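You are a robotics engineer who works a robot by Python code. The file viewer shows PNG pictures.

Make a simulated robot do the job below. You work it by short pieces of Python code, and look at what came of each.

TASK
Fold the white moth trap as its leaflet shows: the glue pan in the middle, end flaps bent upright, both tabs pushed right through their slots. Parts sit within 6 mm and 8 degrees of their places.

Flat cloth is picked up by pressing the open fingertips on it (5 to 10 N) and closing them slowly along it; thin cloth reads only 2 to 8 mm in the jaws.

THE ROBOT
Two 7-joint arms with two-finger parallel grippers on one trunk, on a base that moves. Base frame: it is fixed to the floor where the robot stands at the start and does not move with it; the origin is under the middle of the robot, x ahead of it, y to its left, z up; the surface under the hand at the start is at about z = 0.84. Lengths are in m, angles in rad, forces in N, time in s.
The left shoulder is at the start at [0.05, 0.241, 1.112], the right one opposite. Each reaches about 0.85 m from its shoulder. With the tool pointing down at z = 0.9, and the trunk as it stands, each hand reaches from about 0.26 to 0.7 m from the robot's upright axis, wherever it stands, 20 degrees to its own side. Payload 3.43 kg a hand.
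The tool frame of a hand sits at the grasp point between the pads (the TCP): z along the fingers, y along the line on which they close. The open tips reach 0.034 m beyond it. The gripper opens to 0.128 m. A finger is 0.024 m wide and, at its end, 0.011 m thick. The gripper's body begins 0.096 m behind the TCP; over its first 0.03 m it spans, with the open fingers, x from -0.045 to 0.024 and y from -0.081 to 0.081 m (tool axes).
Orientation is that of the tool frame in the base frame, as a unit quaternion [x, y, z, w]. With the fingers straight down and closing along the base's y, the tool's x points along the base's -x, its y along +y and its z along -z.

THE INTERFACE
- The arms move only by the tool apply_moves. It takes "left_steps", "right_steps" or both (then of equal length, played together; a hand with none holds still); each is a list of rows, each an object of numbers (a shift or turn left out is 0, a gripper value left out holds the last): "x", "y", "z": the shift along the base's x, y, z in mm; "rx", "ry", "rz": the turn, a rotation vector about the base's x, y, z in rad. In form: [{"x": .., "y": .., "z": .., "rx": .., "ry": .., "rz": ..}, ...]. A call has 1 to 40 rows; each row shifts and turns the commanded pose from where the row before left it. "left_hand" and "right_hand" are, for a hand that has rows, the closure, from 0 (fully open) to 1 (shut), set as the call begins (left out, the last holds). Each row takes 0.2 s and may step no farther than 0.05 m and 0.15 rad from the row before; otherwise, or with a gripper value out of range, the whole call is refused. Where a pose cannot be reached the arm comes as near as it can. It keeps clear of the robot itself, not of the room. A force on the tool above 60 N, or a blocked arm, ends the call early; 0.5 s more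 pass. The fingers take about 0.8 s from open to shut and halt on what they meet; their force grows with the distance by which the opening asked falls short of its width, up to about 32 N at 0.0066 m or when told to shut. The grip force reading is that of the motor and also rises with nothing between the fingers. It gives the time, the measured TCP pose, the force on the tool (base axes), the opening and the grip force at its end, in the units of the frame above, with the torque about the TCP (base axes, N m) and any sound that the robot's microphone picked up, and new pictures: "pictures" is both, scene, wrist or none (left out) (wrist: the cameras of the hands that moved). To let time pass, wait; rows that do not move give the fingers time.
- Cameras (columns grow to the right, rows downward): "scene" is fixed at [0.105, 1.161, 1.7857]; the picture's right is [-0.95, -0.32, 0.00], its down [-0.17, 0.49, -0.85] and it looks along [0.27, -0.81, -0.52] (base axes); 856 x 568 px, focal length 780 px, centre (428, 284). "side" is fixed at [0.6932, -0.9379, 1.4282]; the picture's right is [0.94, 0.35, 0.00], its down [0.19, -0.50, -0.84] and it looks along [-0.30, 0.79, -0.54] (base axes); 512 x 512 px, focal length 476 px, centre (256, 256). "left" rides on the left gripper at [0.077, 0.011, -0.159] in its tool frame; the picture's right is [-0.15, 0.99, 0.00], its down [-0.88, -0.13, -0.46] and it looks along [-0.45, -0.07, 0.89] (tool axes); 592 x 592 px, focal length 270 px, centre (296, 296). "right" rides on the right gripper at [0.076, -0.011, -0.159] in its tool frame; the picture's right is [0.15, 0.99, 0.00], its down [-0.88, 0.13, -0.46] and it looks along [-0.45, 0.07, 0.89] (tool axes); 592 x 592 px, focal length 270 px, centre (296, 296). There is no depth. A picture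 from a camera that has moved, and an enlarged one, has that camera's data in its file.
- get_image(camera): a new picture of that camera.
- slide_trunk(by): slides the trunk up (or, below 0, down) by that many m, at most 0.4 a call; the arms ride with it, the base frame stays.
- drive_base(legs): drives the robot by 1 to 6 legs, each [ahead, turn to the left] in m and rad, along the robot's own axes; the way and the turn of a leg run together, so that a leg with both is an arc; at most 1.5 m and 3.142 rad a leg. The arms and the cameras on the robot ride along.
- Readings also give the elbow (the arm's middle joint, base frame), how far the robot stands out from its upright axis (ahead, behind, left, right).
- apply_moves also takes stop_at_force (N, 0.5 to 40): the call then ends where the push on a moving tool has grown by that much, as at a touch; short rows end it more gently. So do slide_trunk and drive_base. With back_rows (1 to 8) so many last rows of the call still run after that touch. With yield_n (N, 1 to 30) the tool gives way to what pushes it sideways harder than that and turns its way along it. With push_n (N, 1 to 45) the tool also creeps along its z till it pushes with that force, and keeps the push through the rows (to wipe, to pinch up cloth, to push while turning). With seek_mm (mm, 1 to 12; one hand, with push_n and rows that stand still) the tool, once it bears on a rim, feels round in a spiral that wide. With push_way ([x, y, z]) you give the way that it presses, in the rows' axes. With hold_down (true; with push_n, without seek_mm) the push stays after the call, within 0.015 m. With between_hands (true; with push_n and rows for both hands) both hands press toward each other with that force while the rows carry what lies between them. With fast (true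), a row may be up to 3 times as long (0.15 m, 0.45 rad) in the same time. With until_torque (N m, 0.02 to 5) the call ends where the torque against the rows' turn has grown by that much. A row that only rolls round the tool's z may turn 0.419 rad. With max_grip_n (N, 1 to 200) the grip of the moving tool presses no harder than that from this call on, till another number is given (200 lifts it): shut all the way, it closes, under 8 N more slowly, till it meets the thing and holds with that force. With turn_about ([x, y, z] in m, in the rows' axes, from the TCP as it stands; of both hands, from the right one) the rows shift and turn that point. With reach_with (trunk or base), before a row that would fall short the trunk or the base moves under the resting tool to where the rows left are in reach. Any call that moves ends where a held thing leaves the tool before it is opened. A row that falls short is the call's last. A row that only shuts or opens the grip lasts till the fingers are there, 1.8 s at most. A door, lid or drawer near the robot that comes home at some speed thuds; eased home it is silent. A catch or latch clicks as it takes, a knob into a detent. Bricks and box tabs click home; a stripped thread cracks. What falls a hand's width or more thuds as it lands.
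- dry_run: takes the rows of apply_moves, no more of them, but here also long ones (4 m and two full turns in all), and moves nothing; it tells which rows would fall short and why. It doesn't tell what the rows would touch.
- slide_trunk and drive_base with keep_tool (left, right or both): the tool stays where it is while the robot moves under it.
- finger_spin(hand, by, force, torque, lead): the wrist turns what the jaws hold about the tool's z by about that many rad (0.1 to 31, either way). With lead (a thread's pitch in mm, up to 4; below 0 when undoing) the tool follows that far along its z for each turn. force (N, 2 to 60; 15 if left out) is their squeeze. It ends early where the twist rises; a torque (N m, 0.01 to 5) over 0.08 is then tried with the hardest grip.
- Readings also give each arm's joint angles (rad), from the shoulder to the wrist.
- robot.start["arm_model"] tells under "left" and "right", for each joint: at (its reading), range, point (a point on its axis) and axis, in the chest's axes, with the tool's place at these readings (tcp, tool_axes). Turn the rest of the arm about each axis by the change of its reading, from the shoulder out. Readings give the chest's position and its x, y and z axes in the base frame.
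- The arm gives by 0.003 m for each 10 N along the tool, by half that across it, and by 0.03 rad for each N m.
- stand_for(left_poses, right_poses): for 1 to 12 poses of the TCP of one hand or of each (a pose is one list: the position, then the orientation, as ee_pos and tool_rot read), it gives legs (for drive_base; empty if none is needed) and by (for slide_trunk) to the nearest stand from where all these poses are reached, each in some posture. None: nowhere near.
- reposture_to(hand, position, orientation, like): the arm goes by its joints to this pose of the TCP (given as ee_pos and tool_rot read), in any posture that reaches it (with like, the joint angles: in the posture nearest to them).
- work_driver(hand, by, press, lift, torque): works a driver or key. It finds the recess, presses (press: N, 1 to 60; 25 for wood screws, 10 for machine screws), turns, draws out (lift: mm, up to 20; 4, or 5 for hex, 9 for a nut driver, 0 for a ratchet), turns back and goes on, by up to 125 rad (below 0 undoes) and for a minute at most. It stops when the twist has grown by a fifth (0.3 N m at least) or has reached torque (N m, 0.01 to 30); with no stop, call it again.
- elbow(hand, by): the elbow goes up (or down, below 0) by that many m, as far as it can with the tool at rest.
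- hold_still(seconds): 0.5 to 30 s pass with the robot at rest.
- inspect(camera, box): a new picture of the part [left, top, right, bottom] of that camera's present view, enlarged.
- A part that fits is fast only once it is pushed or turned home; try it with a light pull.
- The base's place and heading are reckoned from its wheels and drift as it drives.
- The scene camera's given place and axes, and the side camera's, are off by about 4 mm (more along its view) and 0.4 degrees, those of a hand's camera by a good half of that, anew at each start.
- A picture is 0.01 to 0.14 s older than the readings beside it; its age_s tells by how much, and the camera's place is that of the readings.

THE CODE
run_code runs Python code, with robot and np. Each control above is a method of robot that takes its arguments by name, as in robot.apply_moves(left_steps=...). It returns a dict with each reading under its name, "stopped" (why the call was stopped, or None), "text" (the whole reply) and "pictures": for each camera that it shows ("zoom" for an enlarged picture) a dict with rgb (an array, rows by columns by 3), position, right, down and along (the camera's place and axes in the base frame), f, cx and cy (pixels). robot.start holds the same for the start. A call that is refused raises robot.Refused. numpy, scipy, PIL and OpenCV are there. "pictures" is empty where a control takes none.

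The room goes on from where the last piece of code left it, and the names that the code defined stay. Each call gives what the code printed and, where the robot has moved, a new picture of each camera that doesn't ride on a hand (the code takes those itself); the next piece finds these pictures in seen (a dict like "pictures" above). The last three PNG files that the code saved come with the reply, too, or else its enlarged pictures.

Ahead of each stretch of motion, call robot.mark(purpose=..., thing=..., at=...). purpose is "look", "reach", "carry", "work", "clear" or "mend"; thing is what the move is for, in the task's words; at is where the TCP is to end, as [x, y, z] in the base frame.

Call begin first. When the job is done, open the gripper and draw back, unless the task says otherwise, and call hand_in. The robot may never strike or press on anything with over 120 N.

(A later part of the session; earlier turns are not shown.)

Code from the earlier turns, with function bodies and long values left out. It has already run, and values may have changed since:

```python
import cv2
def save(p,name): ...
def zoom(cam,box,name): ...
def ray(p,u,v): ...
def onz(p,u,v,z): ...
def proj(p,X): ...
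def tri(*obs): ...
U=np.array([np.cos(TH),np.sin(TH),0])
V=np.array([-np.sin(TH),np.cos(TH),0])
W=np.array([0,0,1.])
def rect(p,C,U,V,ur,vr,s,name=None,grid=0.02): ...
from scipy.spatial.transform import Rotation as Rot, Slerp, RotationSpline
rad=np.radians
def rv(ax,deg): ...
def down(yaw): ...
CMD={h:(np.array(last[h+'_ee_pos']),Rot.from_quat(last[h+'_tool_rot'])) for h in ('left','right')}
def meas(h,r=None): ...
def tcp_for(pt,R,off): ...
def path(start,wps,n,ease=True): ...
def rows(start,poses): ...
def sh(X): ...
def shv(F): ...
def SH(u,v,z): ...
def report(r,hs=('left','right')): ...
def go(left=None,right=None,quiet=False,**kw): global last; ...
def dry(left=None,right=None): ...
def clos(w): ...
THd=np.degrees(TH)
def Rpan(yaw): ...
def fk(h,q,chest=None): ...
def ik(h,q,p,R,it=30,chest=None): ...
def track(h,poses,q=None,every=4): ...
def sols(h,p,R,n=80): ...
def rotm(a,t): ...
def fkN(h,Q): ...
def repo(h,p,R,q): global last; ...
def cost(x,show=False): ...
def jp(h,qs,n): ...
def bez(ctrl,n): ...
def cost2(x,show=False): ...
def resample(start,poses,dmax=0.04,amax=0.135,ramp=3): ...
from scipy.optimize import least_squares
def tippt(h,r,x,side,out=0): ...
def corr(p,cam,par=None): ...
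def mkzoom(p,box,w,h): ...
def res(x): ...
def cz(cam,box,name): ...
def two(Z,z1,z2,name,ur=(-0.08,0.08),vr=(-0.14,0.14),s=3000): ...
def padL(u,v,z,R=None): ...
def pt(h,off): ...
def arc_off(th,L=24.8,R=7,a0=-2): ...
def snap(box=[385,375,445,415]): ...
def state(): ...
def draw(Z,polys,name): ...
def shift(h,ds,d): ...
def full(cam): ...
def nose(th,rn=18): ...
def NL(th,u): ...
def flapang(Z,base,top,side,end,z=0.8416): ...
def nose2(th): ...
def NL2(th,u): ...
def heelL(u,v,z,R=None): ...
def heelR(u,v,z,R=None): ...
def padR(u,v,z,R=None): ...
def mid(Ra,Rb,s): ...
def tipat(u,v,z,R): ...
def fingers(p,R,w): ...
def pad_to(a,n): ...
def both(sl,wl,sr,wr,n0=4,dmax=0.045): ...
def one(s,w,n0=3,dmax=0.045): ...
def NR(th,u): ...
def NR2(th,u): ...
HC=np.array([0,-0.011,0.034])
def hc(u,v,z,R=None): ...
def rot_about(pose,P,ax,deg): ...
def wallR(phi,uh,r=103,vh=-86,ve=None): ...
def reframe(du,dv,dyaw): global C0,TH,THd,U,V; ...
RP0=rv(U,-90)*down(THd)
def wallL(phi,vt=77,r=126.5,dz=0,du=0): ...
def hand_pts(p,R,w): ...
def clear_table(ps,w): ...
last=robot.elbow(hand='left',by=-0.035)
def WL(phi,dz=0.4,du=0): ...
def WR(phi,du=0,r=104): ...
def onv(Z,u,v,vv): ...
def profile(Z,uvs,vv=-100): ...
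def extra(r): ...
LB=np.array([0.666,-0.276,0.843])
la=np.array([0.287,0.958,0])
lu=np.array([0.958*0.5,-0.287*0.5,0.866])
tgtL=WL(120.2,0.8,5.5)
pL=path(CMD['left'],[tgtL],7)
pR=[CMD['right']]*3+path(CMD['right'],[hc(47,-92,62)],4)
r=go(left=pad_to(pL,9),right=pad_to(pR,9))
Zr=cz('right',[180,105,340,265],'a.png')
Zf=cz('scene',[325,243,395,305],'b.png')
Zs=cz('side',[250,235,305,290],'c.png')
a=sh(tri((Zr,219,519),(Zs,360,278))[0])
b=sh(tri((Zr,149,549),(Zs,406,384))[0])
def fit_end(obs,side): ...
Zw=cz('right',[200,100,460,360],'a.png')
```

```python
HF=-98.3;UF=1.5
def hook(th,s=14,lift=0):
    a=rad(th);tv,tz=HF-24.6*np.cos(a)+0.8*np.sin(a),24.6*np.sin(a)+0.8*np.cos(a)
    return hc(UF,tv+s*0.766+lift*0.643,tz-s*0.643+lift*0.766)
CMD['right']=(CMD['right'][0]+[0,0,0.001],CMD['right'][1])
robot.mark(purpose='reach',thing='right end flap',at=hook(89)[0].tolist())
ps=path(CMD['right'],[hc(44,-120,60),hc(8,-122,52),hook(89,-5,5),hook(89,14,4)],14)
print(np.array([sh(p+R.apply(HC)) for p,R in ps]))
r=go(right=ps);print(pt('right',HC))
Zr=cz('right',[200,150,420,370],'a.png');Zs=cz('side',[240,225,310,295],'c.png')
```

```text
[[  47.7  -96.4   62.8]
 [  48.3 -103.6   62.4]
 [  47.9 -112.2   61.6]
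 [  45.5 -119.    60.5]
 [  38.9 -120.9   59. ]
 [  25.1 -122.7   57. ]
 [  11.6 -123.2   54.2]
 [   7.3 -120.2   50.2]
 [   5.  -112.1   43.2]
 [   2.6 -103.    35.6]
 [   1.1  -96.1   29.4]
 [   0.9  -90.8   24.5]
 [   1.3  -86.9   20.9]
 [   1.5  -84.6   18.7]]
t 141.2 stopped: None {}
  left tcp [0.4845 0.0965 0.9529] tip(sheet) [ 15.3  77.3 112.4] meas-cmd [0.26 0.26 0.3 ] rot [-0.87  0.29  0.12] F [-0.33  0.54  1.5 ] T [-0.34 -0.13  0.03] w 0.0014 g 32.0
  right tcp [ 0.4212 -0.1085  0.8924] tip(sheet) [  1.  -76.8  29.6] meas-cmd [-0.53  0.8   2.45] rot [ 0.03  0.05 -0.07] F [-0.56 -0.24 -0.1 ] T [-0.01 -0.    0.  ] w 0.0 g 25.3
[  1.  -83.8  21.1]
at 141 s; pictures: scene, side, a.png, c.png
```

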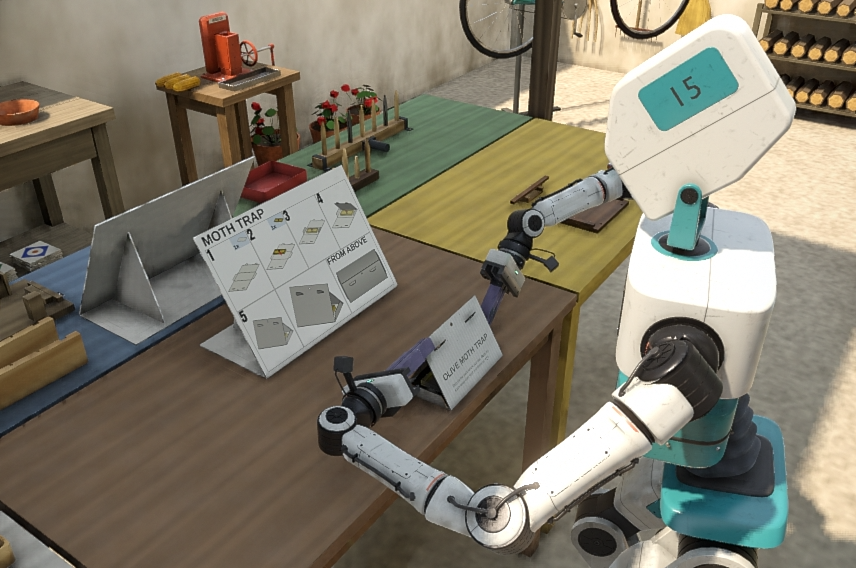

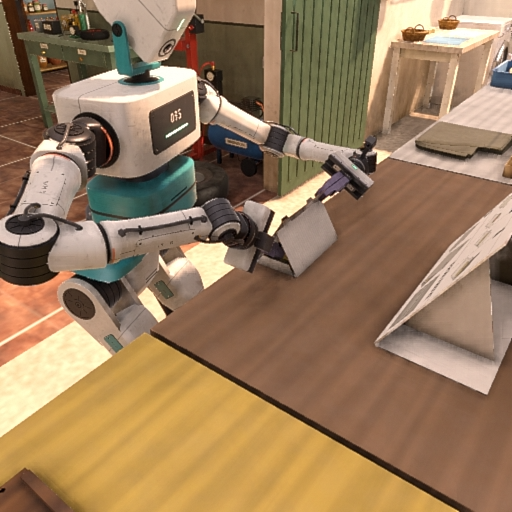

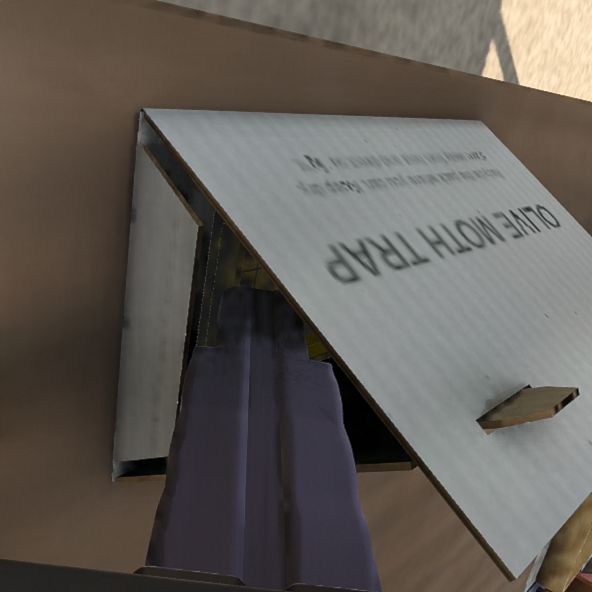

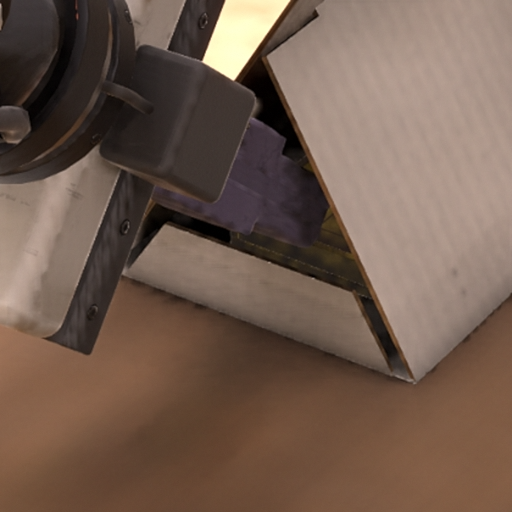

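```python
print('before',flapang(Zr,(143,146),(201,225),-1,-1),flapang(Zs,(393,376),(356,293),-1,1))
CMD['right']=(CMD['right'][0]+[0,0,0.0015],CMD['right'][1])
robot.mark(purpose='work',thing='right end flap',at=hook(55)[0].tolist())
r=go(right=[hook(t,14,l) for t,l in ((87,2),(80,0.5),(70,0),(60,0),(54,0),(54,0),(54,0))]);print(pt('right',HC),shv(r['right_mean force']))
Zrb=cz('right',[200,150,420,370],'b.png')
r=go(right=[hook(t,14,l) for t,l in ((60,0.5),(72,1),(84,2.5),(89,4),(89,4))],quiet=True)
Zr=cz('right',[200,150,420,370],'a.png');Zs=cz('side',[240,225,310,295],'c.png')
```

```text
before (np.float64(86.0), np.float64(4.6), array([-44.9, -98.6,   0.6])) (np.float64(91.0), np.float64(3.0), array([  52.3, -101.7,    0.6]))
t 142.6 stopped: None {}
  left tcp [0.4844 0.0965 0.9528] tip(sheet) [ 15.3  77.2 112.3] meas-cmd [0.16 0.24 0.2 ] rot [-0.8   0.34  0.17] F [ 0.12 -0.07  1.3 ] T [-0.34 -0.14  0.01] w 0.0014 g 31.6
  right tcp [ 0.418  -0.1259  0.8812] tip(sheet) [  1.9 -94.4  18.4] meas-cmd [ 0.37 -0.12 -1.45] rot [ 0.03  0.05 -0.07] F [ 0.03  0.73 -0.3 ] T [ 0.03 -0.02  0.01] w 0.0 g 25.2
[   1.9 -101.5    9.9] [-0.33 -0.1   0.36]
at 144 s; pictures: scene, side, b.png, a.png, c.png
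```

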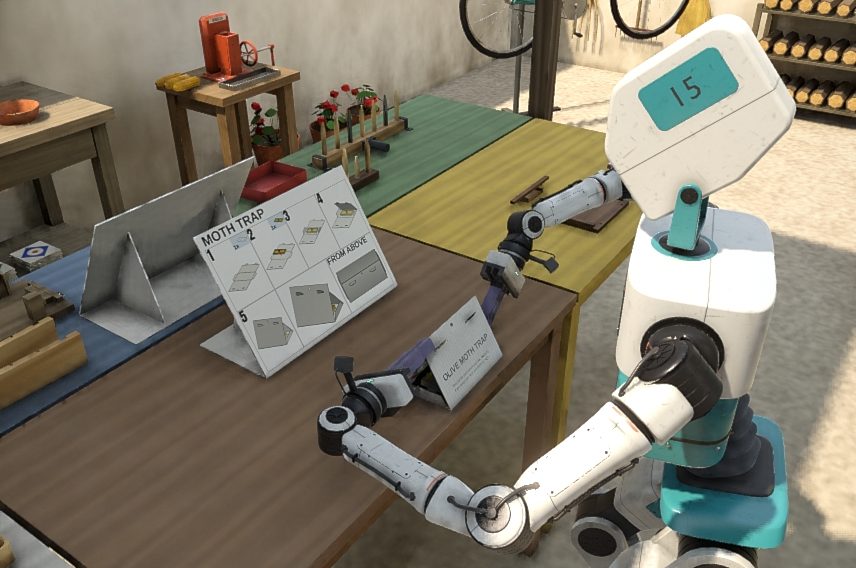

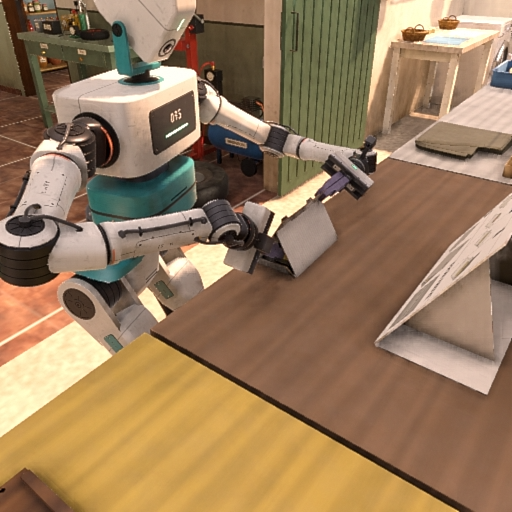

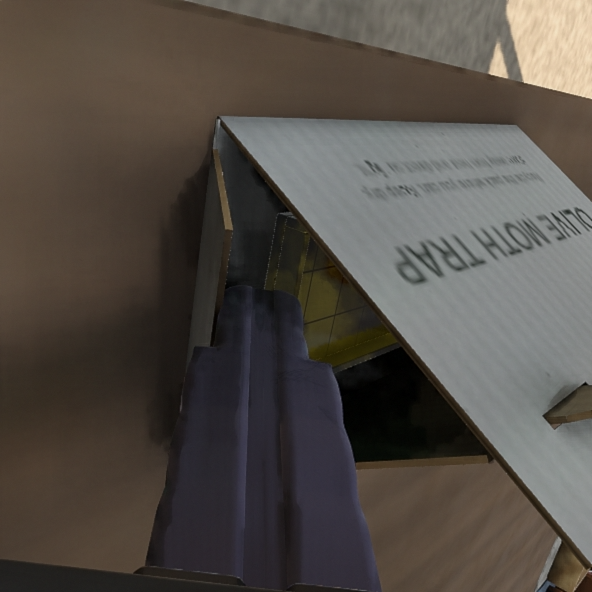

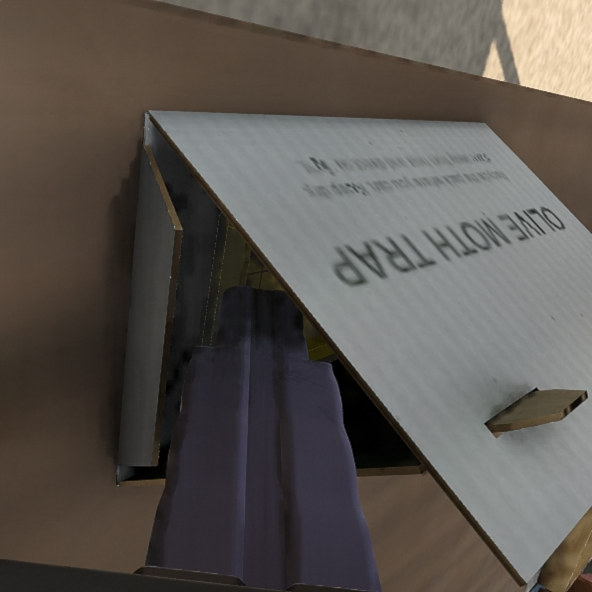

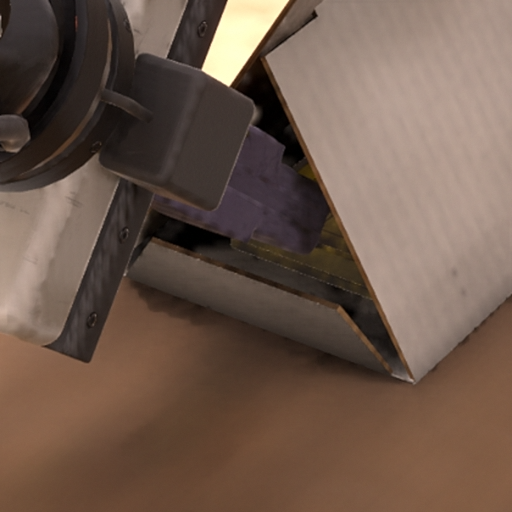

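```python
print('pulled',flapang(Zrb,(217,150),(229,231),-1,-1))
print('rest',flapang(Zr,(146,147),(178,231),-1,-1),flapang(Zs,(393,376),(340,306),-1,1))
```

```text
pulled (np.float64(54.0), np.float64(0.9), array([-45.9, -97.8,   0.6]))
rest (np.float64(68.0), np.float64(1.7), array([-44.8, -99.6,   0.6])) (np.float64(72.5), np.float64(0.4), array([  52.3, -101.7,    0.6]))
at 144 s; pictures: none, as the robot has not moved
```

```python
robot.mark(purpose='mend',thing='right end flap',at=hc(UF,-115,3.5)[0].tolist())
ps=[hc(UF,v,z) for v,z in ((-88,23),(-98,30),(-112,33),(-124,27),(-129,16),(-127,7),(-123,4),(-119.5,3.5),(-117,3.5),(-115.8,3.5),(-115.8,3.5))]
r=go(right=ps);print(pt('right',HC))
Zr=cz('right',[200,150,420,370],'a.png');Zs=cz('side',[240,225,310,295],'c.png')
```

```text
t 146.2 stopped: None {}
  left tcp [0.4844 0.0965 0.9526] tip(sheet) [ 15.2  77.2 112. ] meas-cmd [ 0.16  0.24 -0.  ] rot [-0.67 -0.09  0.02] F [0.27 0.17 1.8 ] T [-0.39 -0.08  0.01] w 0.0014 g 32.0
  right tcp [ 0.4138 -0.1406  0.8745] tip(sheet) [   1.2 -109.7   11.6] meas-cmd [-0.32 -0.98 -0.28] rot [-0.08  0.04 -0.07] F [ 0.34 -0.13 -0.8 ] T [-0.05  0.01  0.04] w 0.0 g 25.3
[   1.2 -116.8    3.2]
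at 146 s; pictures: scene, side, a.png, c.png
```

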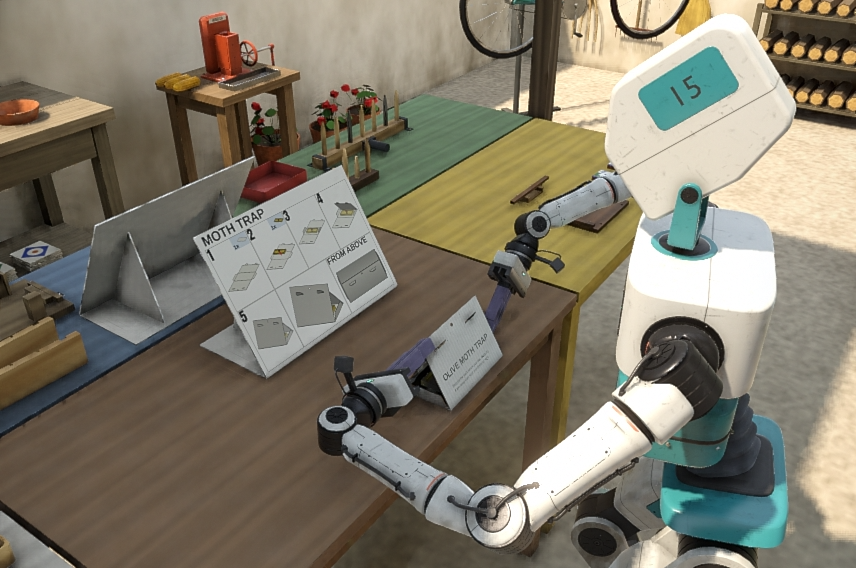

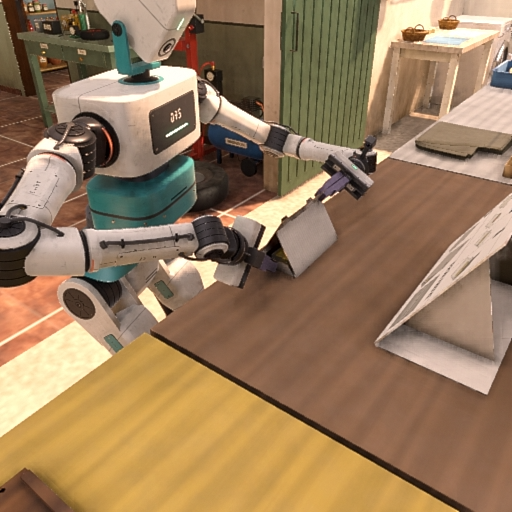

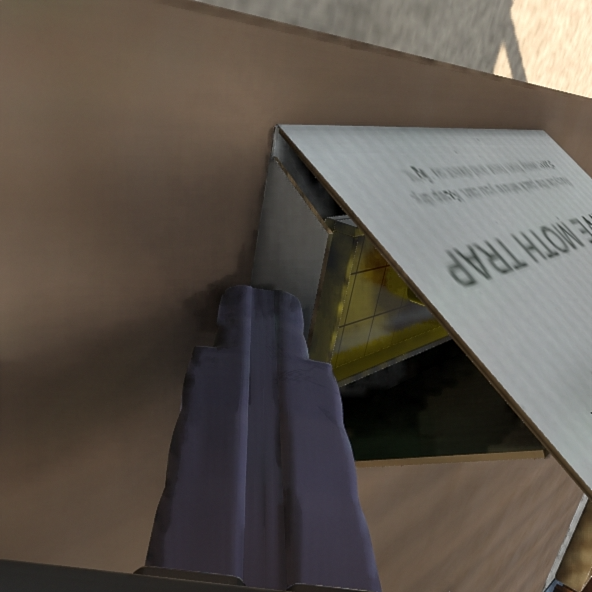

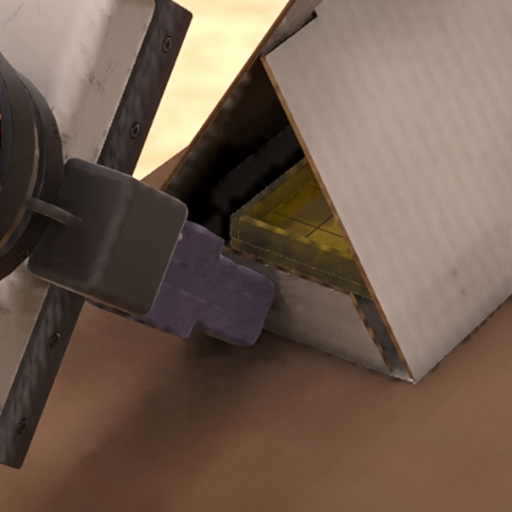

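```python
print('pushed',flapang(Zr,(273,158),(332,233),-1,-1),flapang(Zs,(393,376),(353,295),-1,1))
r=go(right=[hc(UF,v,3.5) for v in (-118,-121,-123,-123)]);print(pt('right',HC))
Zr=cz('right',[200,150,420,370],'a.png');Zs=cz('side',[240,225,310,295],'c.png')
```

```text
pushed (np.float64(86.5), np.float64(2.0), array([-44.8, -96.6,   0.6])) (np.float64(87.5), np.float64(2.4), array([  52.3, -101.7,    0.6]))
t 147.1 stopped: None {}
  left tcp [0.4843 0.0965 0.9526] tip(sheet) [ 15.1  77.2 112. ] meas-cmd [ 0.07  0.22 -0.  ] rot [-0.67 -0.09  0.02] F [0.9  0.11 1.1 ] T [-0.38 -0.13 -0.02] w 0.0014 g 31.9
  right tcp [ 0.4118 -0.1462  0.8719] tip(sheet) [   0.6 -115.6    9. ] meas-cmd [-0.98  0.31 -2.88] rot [-0.06 -0.07 -0.12] F [0.37 0.6  0.3 ] T [ 0.01  0.   -0.01] w 0.0 g 24.7
[   0.6 -122.7    0.6]
at 147 s; pictures: scene, side, a.png, c.png
```

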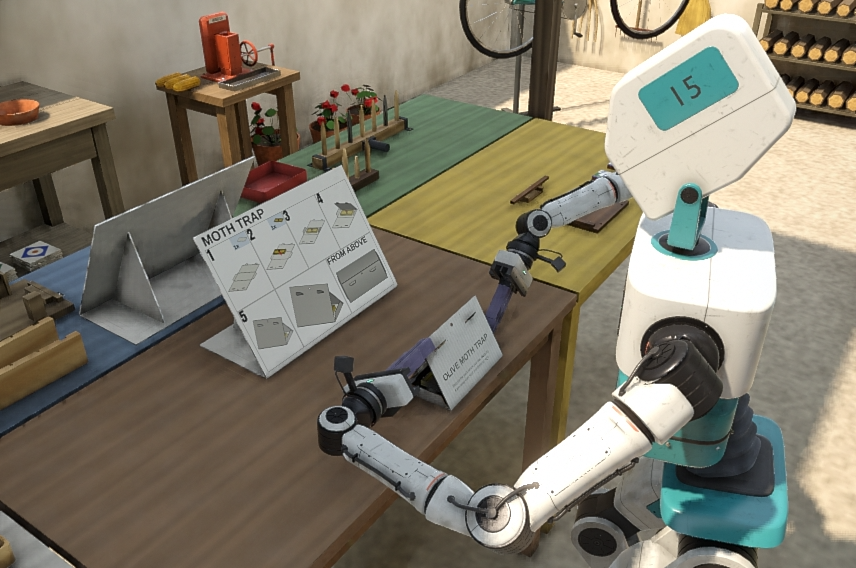

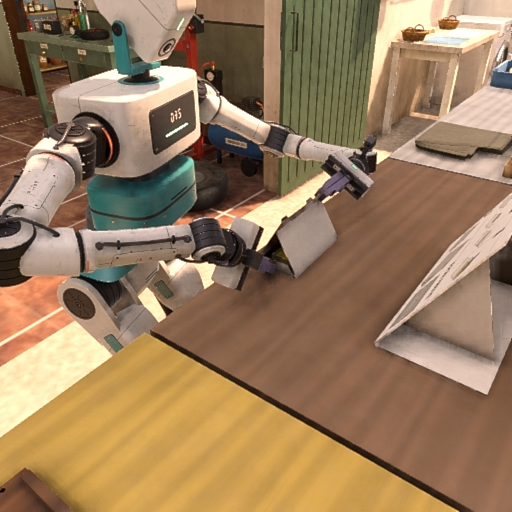

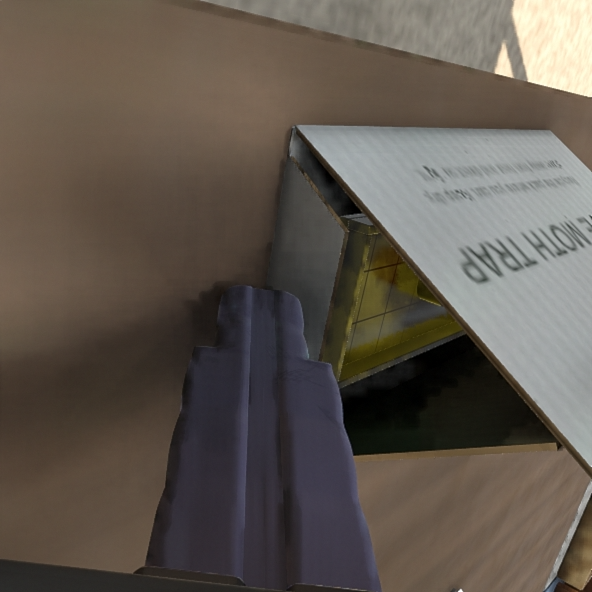

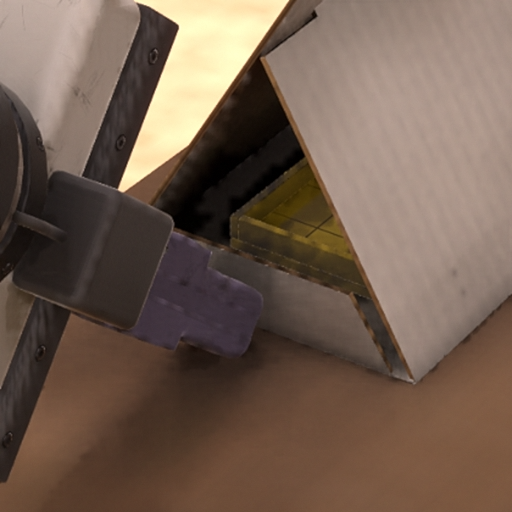

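```python
print('rest',flapang(Zr,(290,157),(348,232),-1,-1),flapang(Zs,(393,376),(353,295),-1,1))
L3=CMD['left'];L4=rot_about((L3[0],rv(U,-0.65)*L3[1]),SH(0,-100,0),U,-0.6)
robot.mark(purpose='clear',thing='moth trap',at=hc(0,-190,100)[0].tolist())
pR=path(CMD['right'],[hc(1,-135,22),hc(0,-190,100)],7)
r=go(left=pad_to(path(L3,[L4],4),7),right=pR);print(shv(r['left_mean force']))
r=go(left=[L4]*3+shift('left',[4,14,28,40,45],V),left_hand=clos(0.016));extra(r)
Zl=cz('left',[200,180,400,380],'a.png');Zc=cz('scene',[395,280,525,420],'b.png');Zs=cz('side',[235,175,350,290],'c.png')
```

```text
rest (np.float64(85.5), np.float64(1.3), array([-45.8, -98.3,   0.6])) (np.float64(87.5), np.float64(2.4), array([  52.3, -101.7,    0.6]))
t 149.1 stopped: None {}
  left tcp [0.485  0.097  0.9522] tip(sheet) [ 15.6  77.9 112. ] meas-cmd [ 0.63 -0.29  1.82] rot [-0.07 -0.13  0.03] F [ 0.23 -0.97  5.1 ] T [ 0.01 -0.12  0.02] w 0.0014 g 32.3
  right tcp [ 0.3948 -0.2106  0.9703] tip(sheet) [  -1.1 -182.2  107.4] meas-cmd [-1.15  0.73 -0.98] rot [-0.06 -0.07 -0.12] F [-0.07 -0.12 -0.5 ] T [-0.   -0.03 -0.05] w 0.0 g 25.3
Traceback (most recent call last):
  File "code98", line 5, in <module>
    r=go(left=pad_to(path(L3,[L4],4),7),right=pR);print(shv(r['left_mean force']))
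                                                            ~^^^^^^^^^^^^^^^^^^^
KeyError: 'left_mean force'
at 149 s; pictures: scene, side
```

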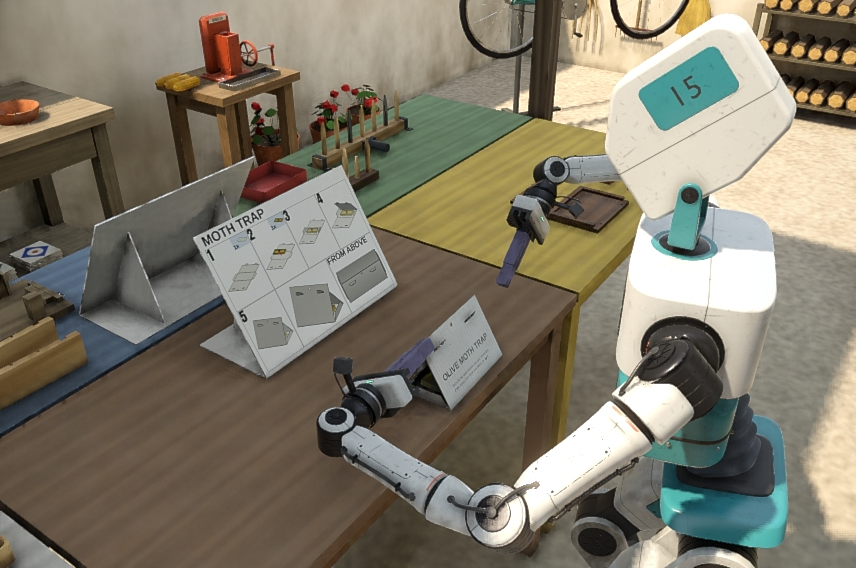

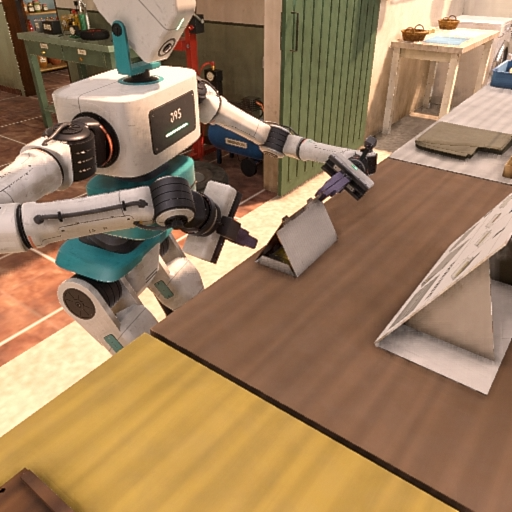

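```python
L5=(L4[0]+[0,0,0.002],L4[1])
robot.mark(purpose='clear',thing='moth trap',at=(L5[0]+0.045*V).tolist())
r=go(left=[L5]*3+[(L5[0]+V*d/1000,L5[1]) for d in (4,14,28,40,45)],left_hand=clos(0.016));extra(r)
Zr=cz('right',[180,130,440,390],'a.png');Zc=cz('scene',[400,365,475,415],'b.png');Zs=cz('side',[235,175,350,290],'c.png')
```

```text
t 151.1 stopped: None {}
  left tcp [0.4942 0.1393 0.9515] tip(sheet) [ 14.8 121.2 111.4] meas-cmd [-0.18 -2.01 -0.88] rot [-0.24  0.33  0.05] F [-0.86 -0.72  1.4 ] T [-0.01  0.02  0.  ] w 0.0165 g 0.1
  right tcp [ 0.3951 -0.2104  0.97  ] tip(sheet) [  -0.8 -182.   107.1] meas-cmd [-0.91  0.99 -1.28] rot [-0.06 -0.07 -0.12] F [-0.49 -0.12  0.6 ] T [ 0.04  0.03 -0.02] w 0.0 g 24.9
[]
at 151 s; pictures: scene, side, a.png, b.png, c.png
```

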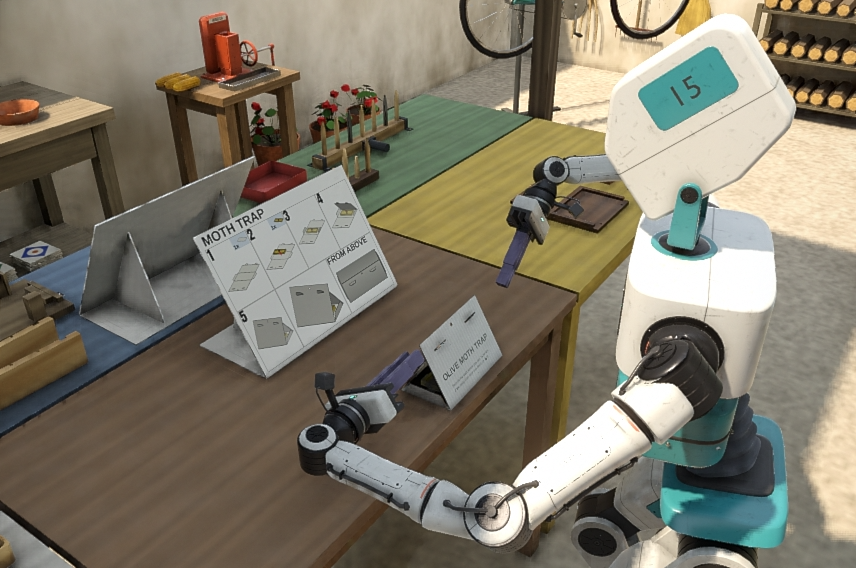

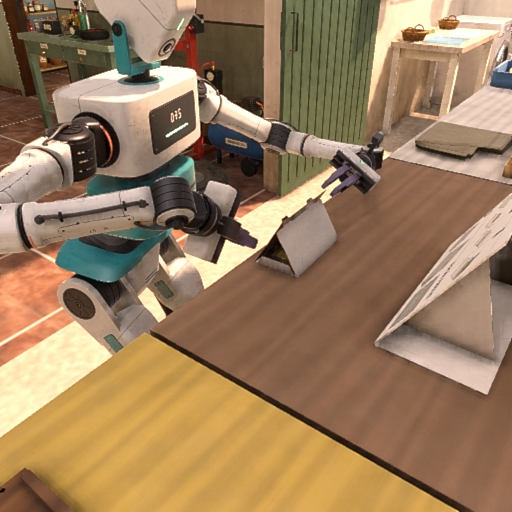

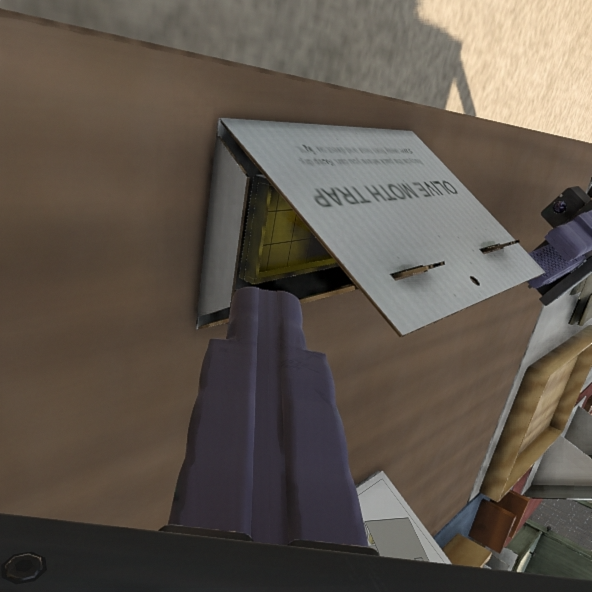

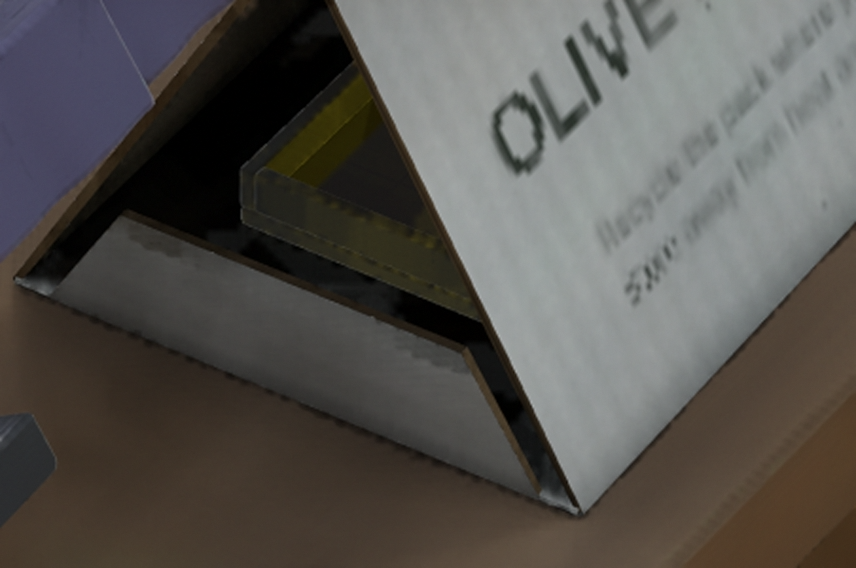

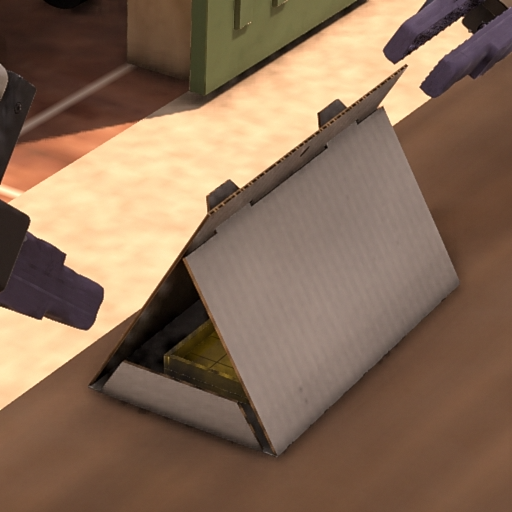

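```python
print(flapang(Zc,(539,494),(469,350),1,-1),flapang(Zc,(53,292),(125,213),1,1))
A=onz(Zc,577,511,0.8417);B=onz(Zc,17,281,0.8417);print(sh(A),sh(B))
Uu=(B-A)/np.linalg.norm(B-A);Vv=np.cross(W,Uu);M=(A+B)/2
for L in (24.3,24.6,25):
    e=[(sum(np.linalg.norm(proj(Zc,M+(s*33.3*Uu+L*np.cos(rad(t))*Vv+L*np.sin(rad(t))*W)/1000)-uv) for s,uv in ((-1,(469,350)),(1,(125,213)))),t) for t in np.arange(60,110,0.25)];print(L,min(e))
print('pan',sh(onz(Zc,241,226,0.8425)))
```

```text
(np.float64(90.0), np.float64(7.1), array([-39.9,  98.9,   0.6])) (np.float64(87.5), np.float64(6.3), array([55.2, 97.9,  0.6]))
[-47.3  99.4   0.7] [61.8 98.8  0.7]
24.3 (np.float64(8.689471316362614), np.float64(90.0))
24.6 (np.float64(10.730193045009756), np.float64(89.5))
25 (np.float64(13.451345741973778), np.float64(88.75))
pan [37.5 67.4  1.5]
at 151 s; pictures: none, as the robot has not moved
```

```python
RN=rv(U,40)*rv(V,90)*RP0;print(RN.as_matrix().T@np.array([U,V,W]).T)
LOW=np.array([-0.012,0,0.034])
def lo_(u,v,z,R=None): R=R or RN; return (tcp_for(SH(u,v,z),R,LOW),R)
UN=5.0
end=lo_(UN,88.0,19.8)
ps=one(CMD['left'],[lo_(8,135,70,mid(CMD['left'][1],RN,0.8)),lo_(UN,116,44)],8)
print(np.array([sh(p+R.apply(LOW)) for p,R in ps]))
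d=dry(left=ps+[end])
robot.mark(purpose='reach',thing='left end flap',at=end[0].tolist())
if 'every row' in d['text']:
    r=go(left=ps+[lo_(UN,v,z) for v,z in ((111,40),(103,33),(96,27),(91,22.5),(88.5,20.3),(88,19.8),(88,19.8))],left_hand=1.0);print(pt('left',LOW))
Zl=cz('left',[190,170,410,390],'a.png');Zc=cz('scene',[400,365,475,415],'b.png')
```

```text
[[-0.     -0.6428  0.766 ]
 [-1.      0.      0.    ]
 [-0.     -0.766  -0.6428]]
[[  8.8 123.6 100.3]
 [  8.7 124.9  97.5]
 [  8.5 126.6  93.2]
 [  8.4 128.9  87.4]
 [  8.2 131.3  80.7]
 [  8.1 133.8  73.6]
 [  7.6 133.1  65.1]
 [  6.  122.5  51.8]
 [  5.  116.   44. ]]
every row is in reach
t 155.0 stopped: None {}
  left tcp [0.4728 0.0936 0.8926] tip(sheet) [ 4.3 79.7 29.7] meas-cmd [-0.47 -0.59  0.75] rot [ 0.08  0.34 -0.17] F [ 0.46 -0.2  -0.2 ] T [ 0.   -0.02 -0.01] w 0.0 g 22.1
  right tcp [ 0.3951 -0.2104  0.97  ] tip(sheet) [  -0.8 -182.   107.1] meas-cmd [-0.91  0.99 -1.28] rot [-0.06 -0.07 -0.12] F [-0.46 -0.21  0.2 ] T [-0.01  0.01  0.03] w 0.0 g 25.4
[ 4.3 87.5 20.5]
at 155 s; pictures: scene, side, a.png, b.png
```

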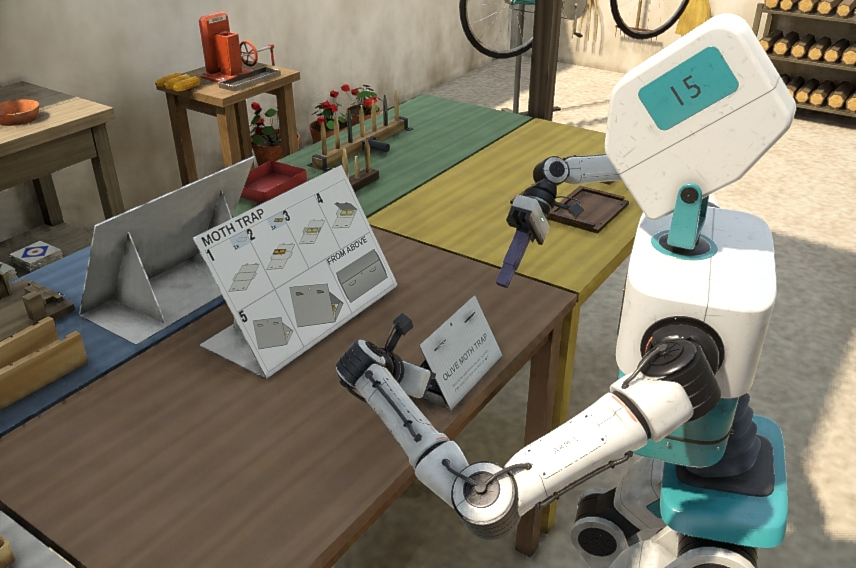

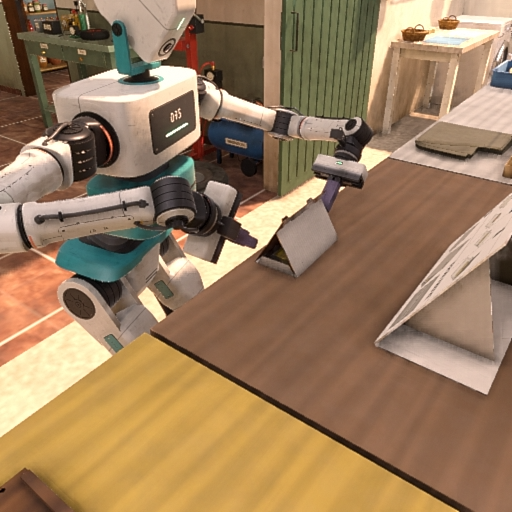

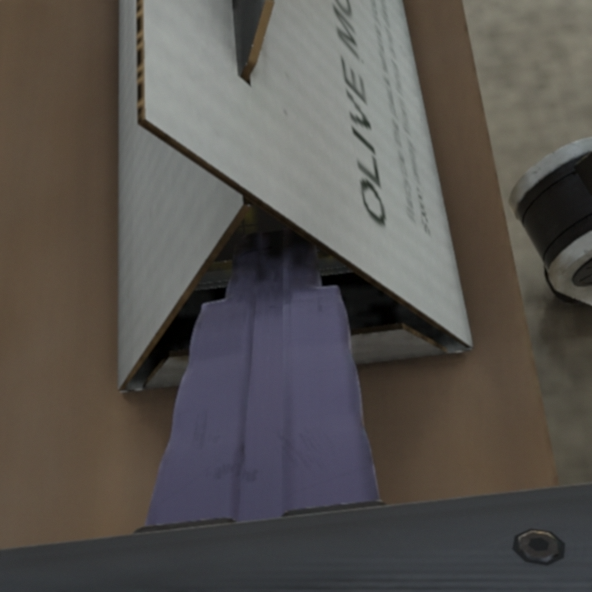

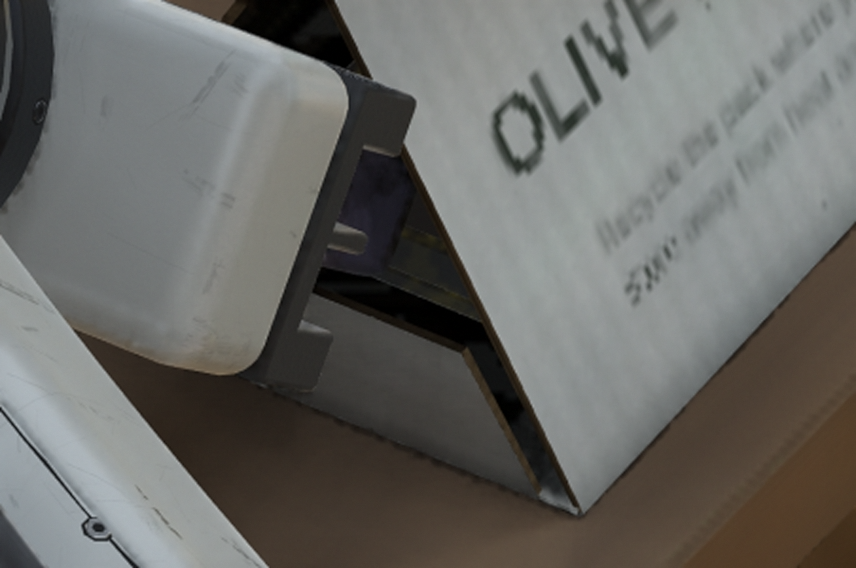

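```python
ref=cv2.cvtColor(Zc['rgb'],cv2.COLOR_RGB2GRAY).astype(np.float32)
cp=lambda t:proj(Zc,M+(-33.3*Uu+24.6*np.cos(rad(t))*Vv+24.6*np.sin(rad(t))*W)/1000)
dd=(cp(84.5)-cp(89.5))/5;print(dd)
def track_px(im,x,y,hw=22):
    t=ref[y-hw:y+hw,x-hw:x+hw];s=im[y-hw-30:y+hw+30,x-hw-30:x+hw+30]
    m=cv2.matchTemplate(s,t,cv2.TM_CCOEFF_NORMED);return np.array(cv2.minMaxLoc(m)[3])-30
def flapnow():
    Z=robot.inspect(camera='scene',box=[400,365,475,415])['pictures']['zoom'];im=cv2.cvtColor(Z['rgb'],cv2.COLOR_RGB2GRAY).astype(np.float32)
    a,b=track_px(im,455,358),track_px(im,570,500);return 89.5-(a-b)@dd/(dd@dd),a,b
robot.mark(purpose='work',thing='left end flap',at=lo_(UN,94,17.3)[0].tolist())
r=go(left=[lo_(UN,89.5,18.5),lo_(UN,90.5,17.5),lo_(UN,90.5,17.5)],quiet=True);print(pt('left',LOW),flapnow())
v=90.5
for k in range(6):
    ang=flapnow()[0]
    if ang<86.6:break
    v+=1.3 if ang>88 else 0.8
    r=go(left=[lo_(UN,v,17.5)]*2,quiet=True);print(pt('left',LOW),flapnow(),shv(r['left_wrist_force']))
Zc_=cz('scene',[400,365,475,415],'b.png')
```

```text
[-1.4018  1.5468]
[ 5.7 90.5 18.7] (np.float64(89.5), array([0, 0]), array([0, 0]))
[ 3.6 92.9 18.5] (np.float64(88.14672567974003), array([-2,  2]), array([0, 0])) [-0.65  0.15 -0.5 ]
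[ 3.9 93.8 18.4] (np.float64(83.74299720813201), array([-19,  -1]), array([0, 0])) [-0.75  0.13  0.2 ]
at 157 s; pictures: scene, side, b.png
```

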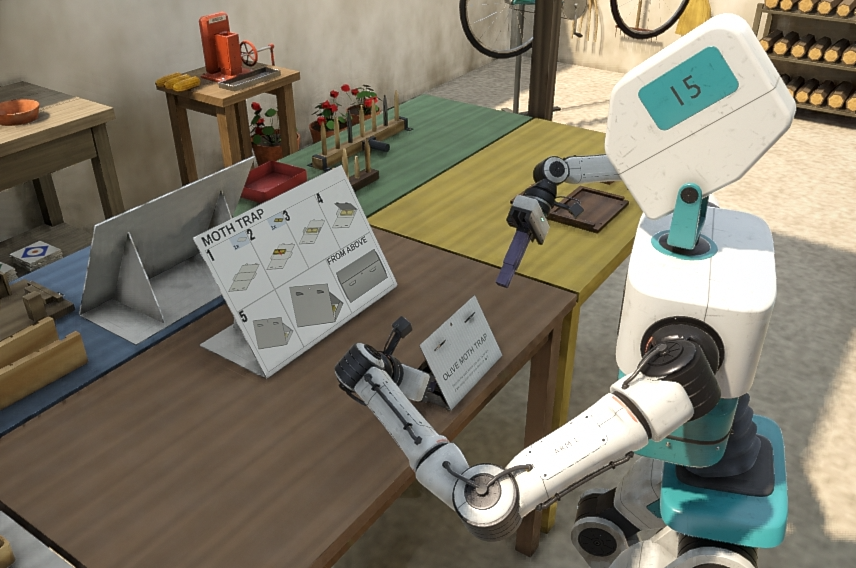

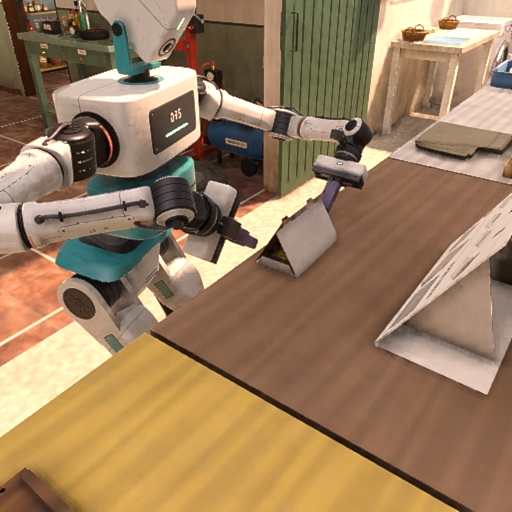

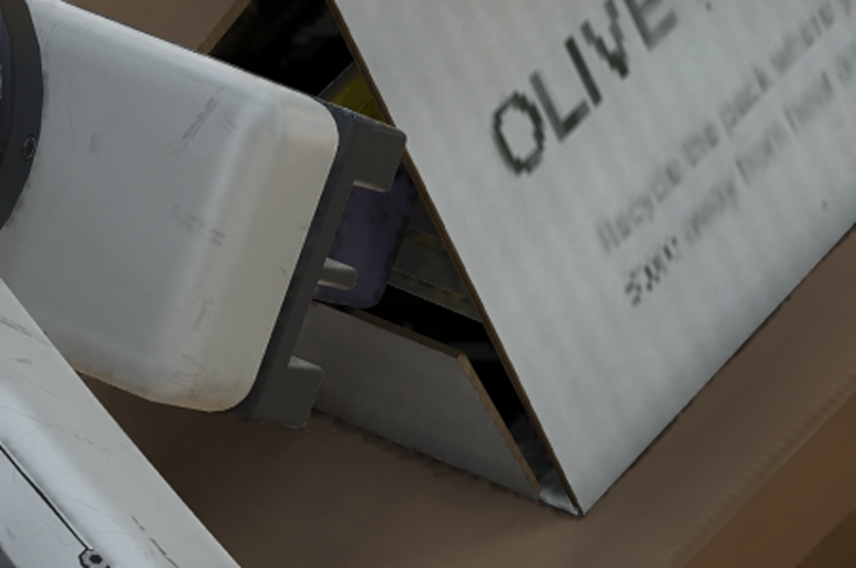

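```python
robot.mark(purpose='clear',thing='moth trap',at=lo_(-40,200,170)[0].tolist())
r=go(left=[lo_(UN,v_,z) for v_,z in ((92.5,20),(93,24),(99,30),(110,40),(126,55))],quiet=True);extra(r)
pL=path(CMD['left'],[lo_(-30,190,190)],7);pR=path(CMD['right'],[hc(15,-200,190,rv(U,35)*down(THd))],7)
d=dry(left=pL,right=pR)
r=go(left=pL,right=pR if 'every row' in d['text'] else [CMD['right']]*7,left_hand=0.0,right_hand=0.0);extra(r)
Zc=cz('scene',[400,365,475,415],'b.png');Zs=cz('side',[245,185,350,290],'c.png');Zw=cz('scene',[385,285,535,420],'a.png')
```

```text
[]
every row is in reach
t 160.0 stopped: None {}
  left tcp [0.4621 0.2017 1.0631] tip(sheet) [-30.8 182.4 200.2] meas-cmd [-0.83  0.12  1.05] rot [0.04 0.04 0.15] F [-0.06  1.12  0.2 ] T [-0.    0.01  0.  ] w 0.128 g 0.0
  right tcp [ 0.4101 -0.2167  1.0635] tip(sheet) [  15.1 -191.1  194.7] meas-cmd [ 0.14 -0.16 -1.66] rot [ 0.15  0.02 -0.02] F [ 0.53 -0.49 -0.3 ] T [-0.01 -0.    0.02] w 0.1277 g 0.0
[]
at 160 s; pictures: scene, side, b.png, c.png, a.png
```

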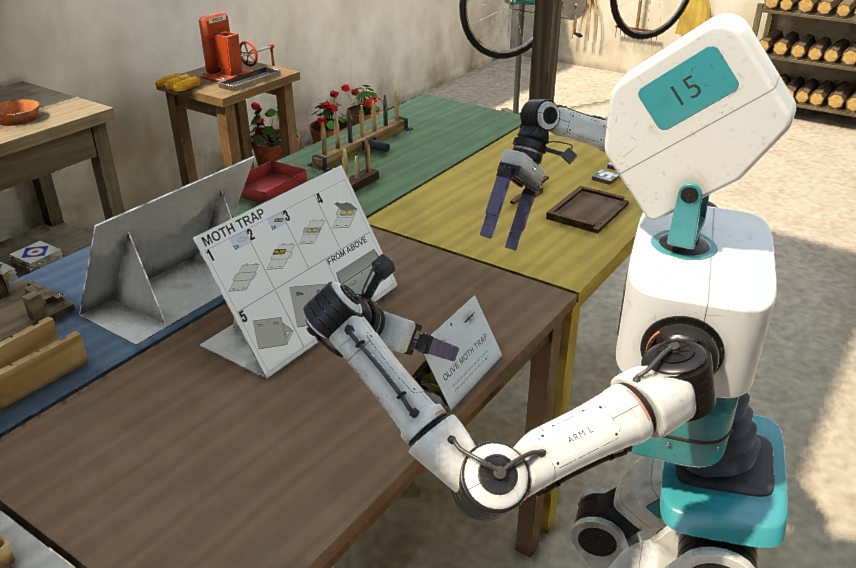

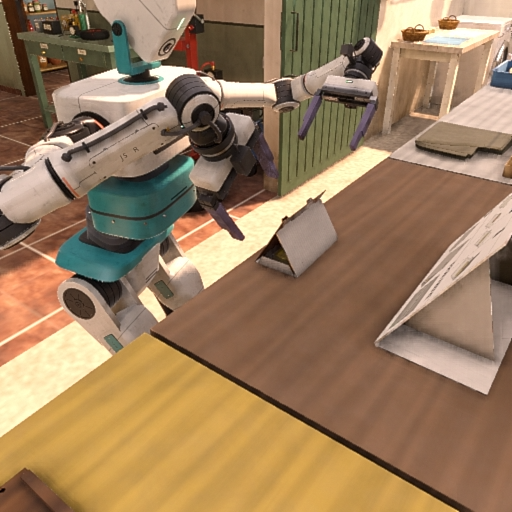

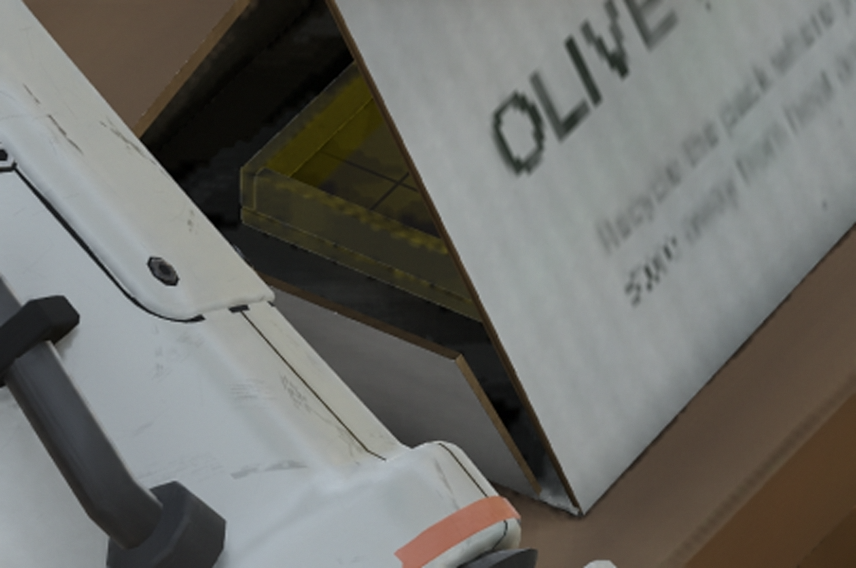

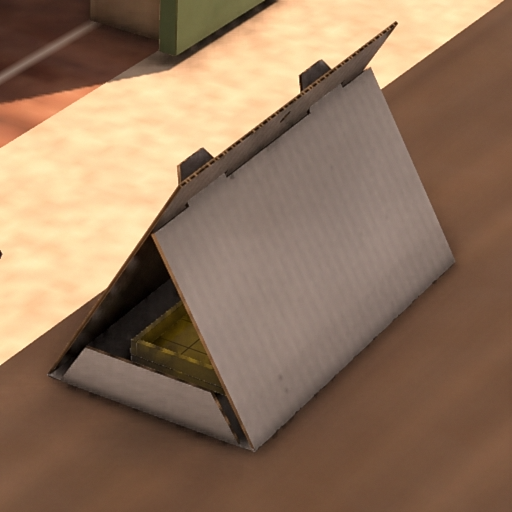

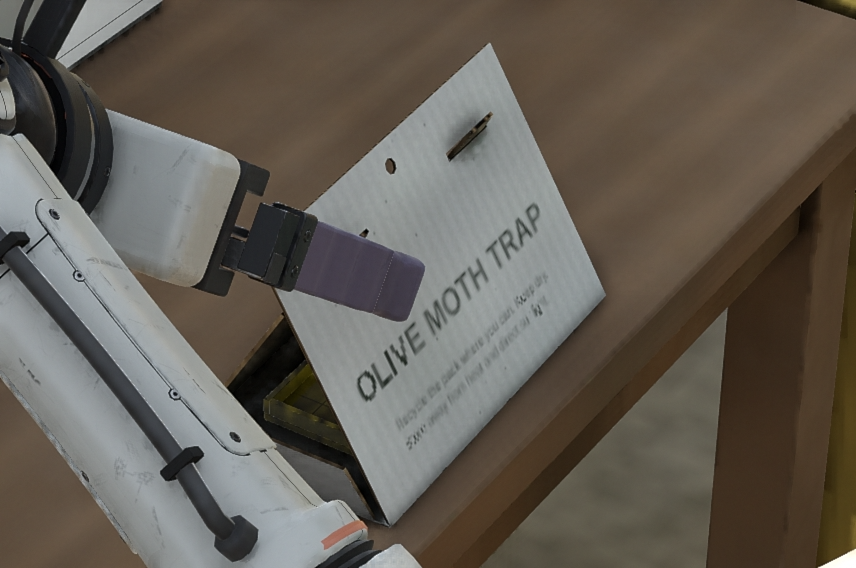

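```python
Zl=full('left');Zr=full('right')
def around(Z,X,h): c=proj(Z,X);return [int(c[0]-h),int(c[1]-h),int(c[0]+h),int(c[1]+h)]
Zl=cz('left',around(Zl,SH(4,50,45),75),'a.png');Zr=cz('right',around(Zr,SH(2,-50,50),85),'b.png')
print('left flap',89.5-(np.array([458,358])-[467,349])@dd/(dd@dd),'right flap',flapang(Zs,(240,446),(215,393),-1,1))
```

```text
left flap 83.41026555883012 right flap (np.float64(88.5), np.float64(3.5), array([  53.3, -101.3,    0.6]))
at 160 s; pictures: a.png, b.png
```

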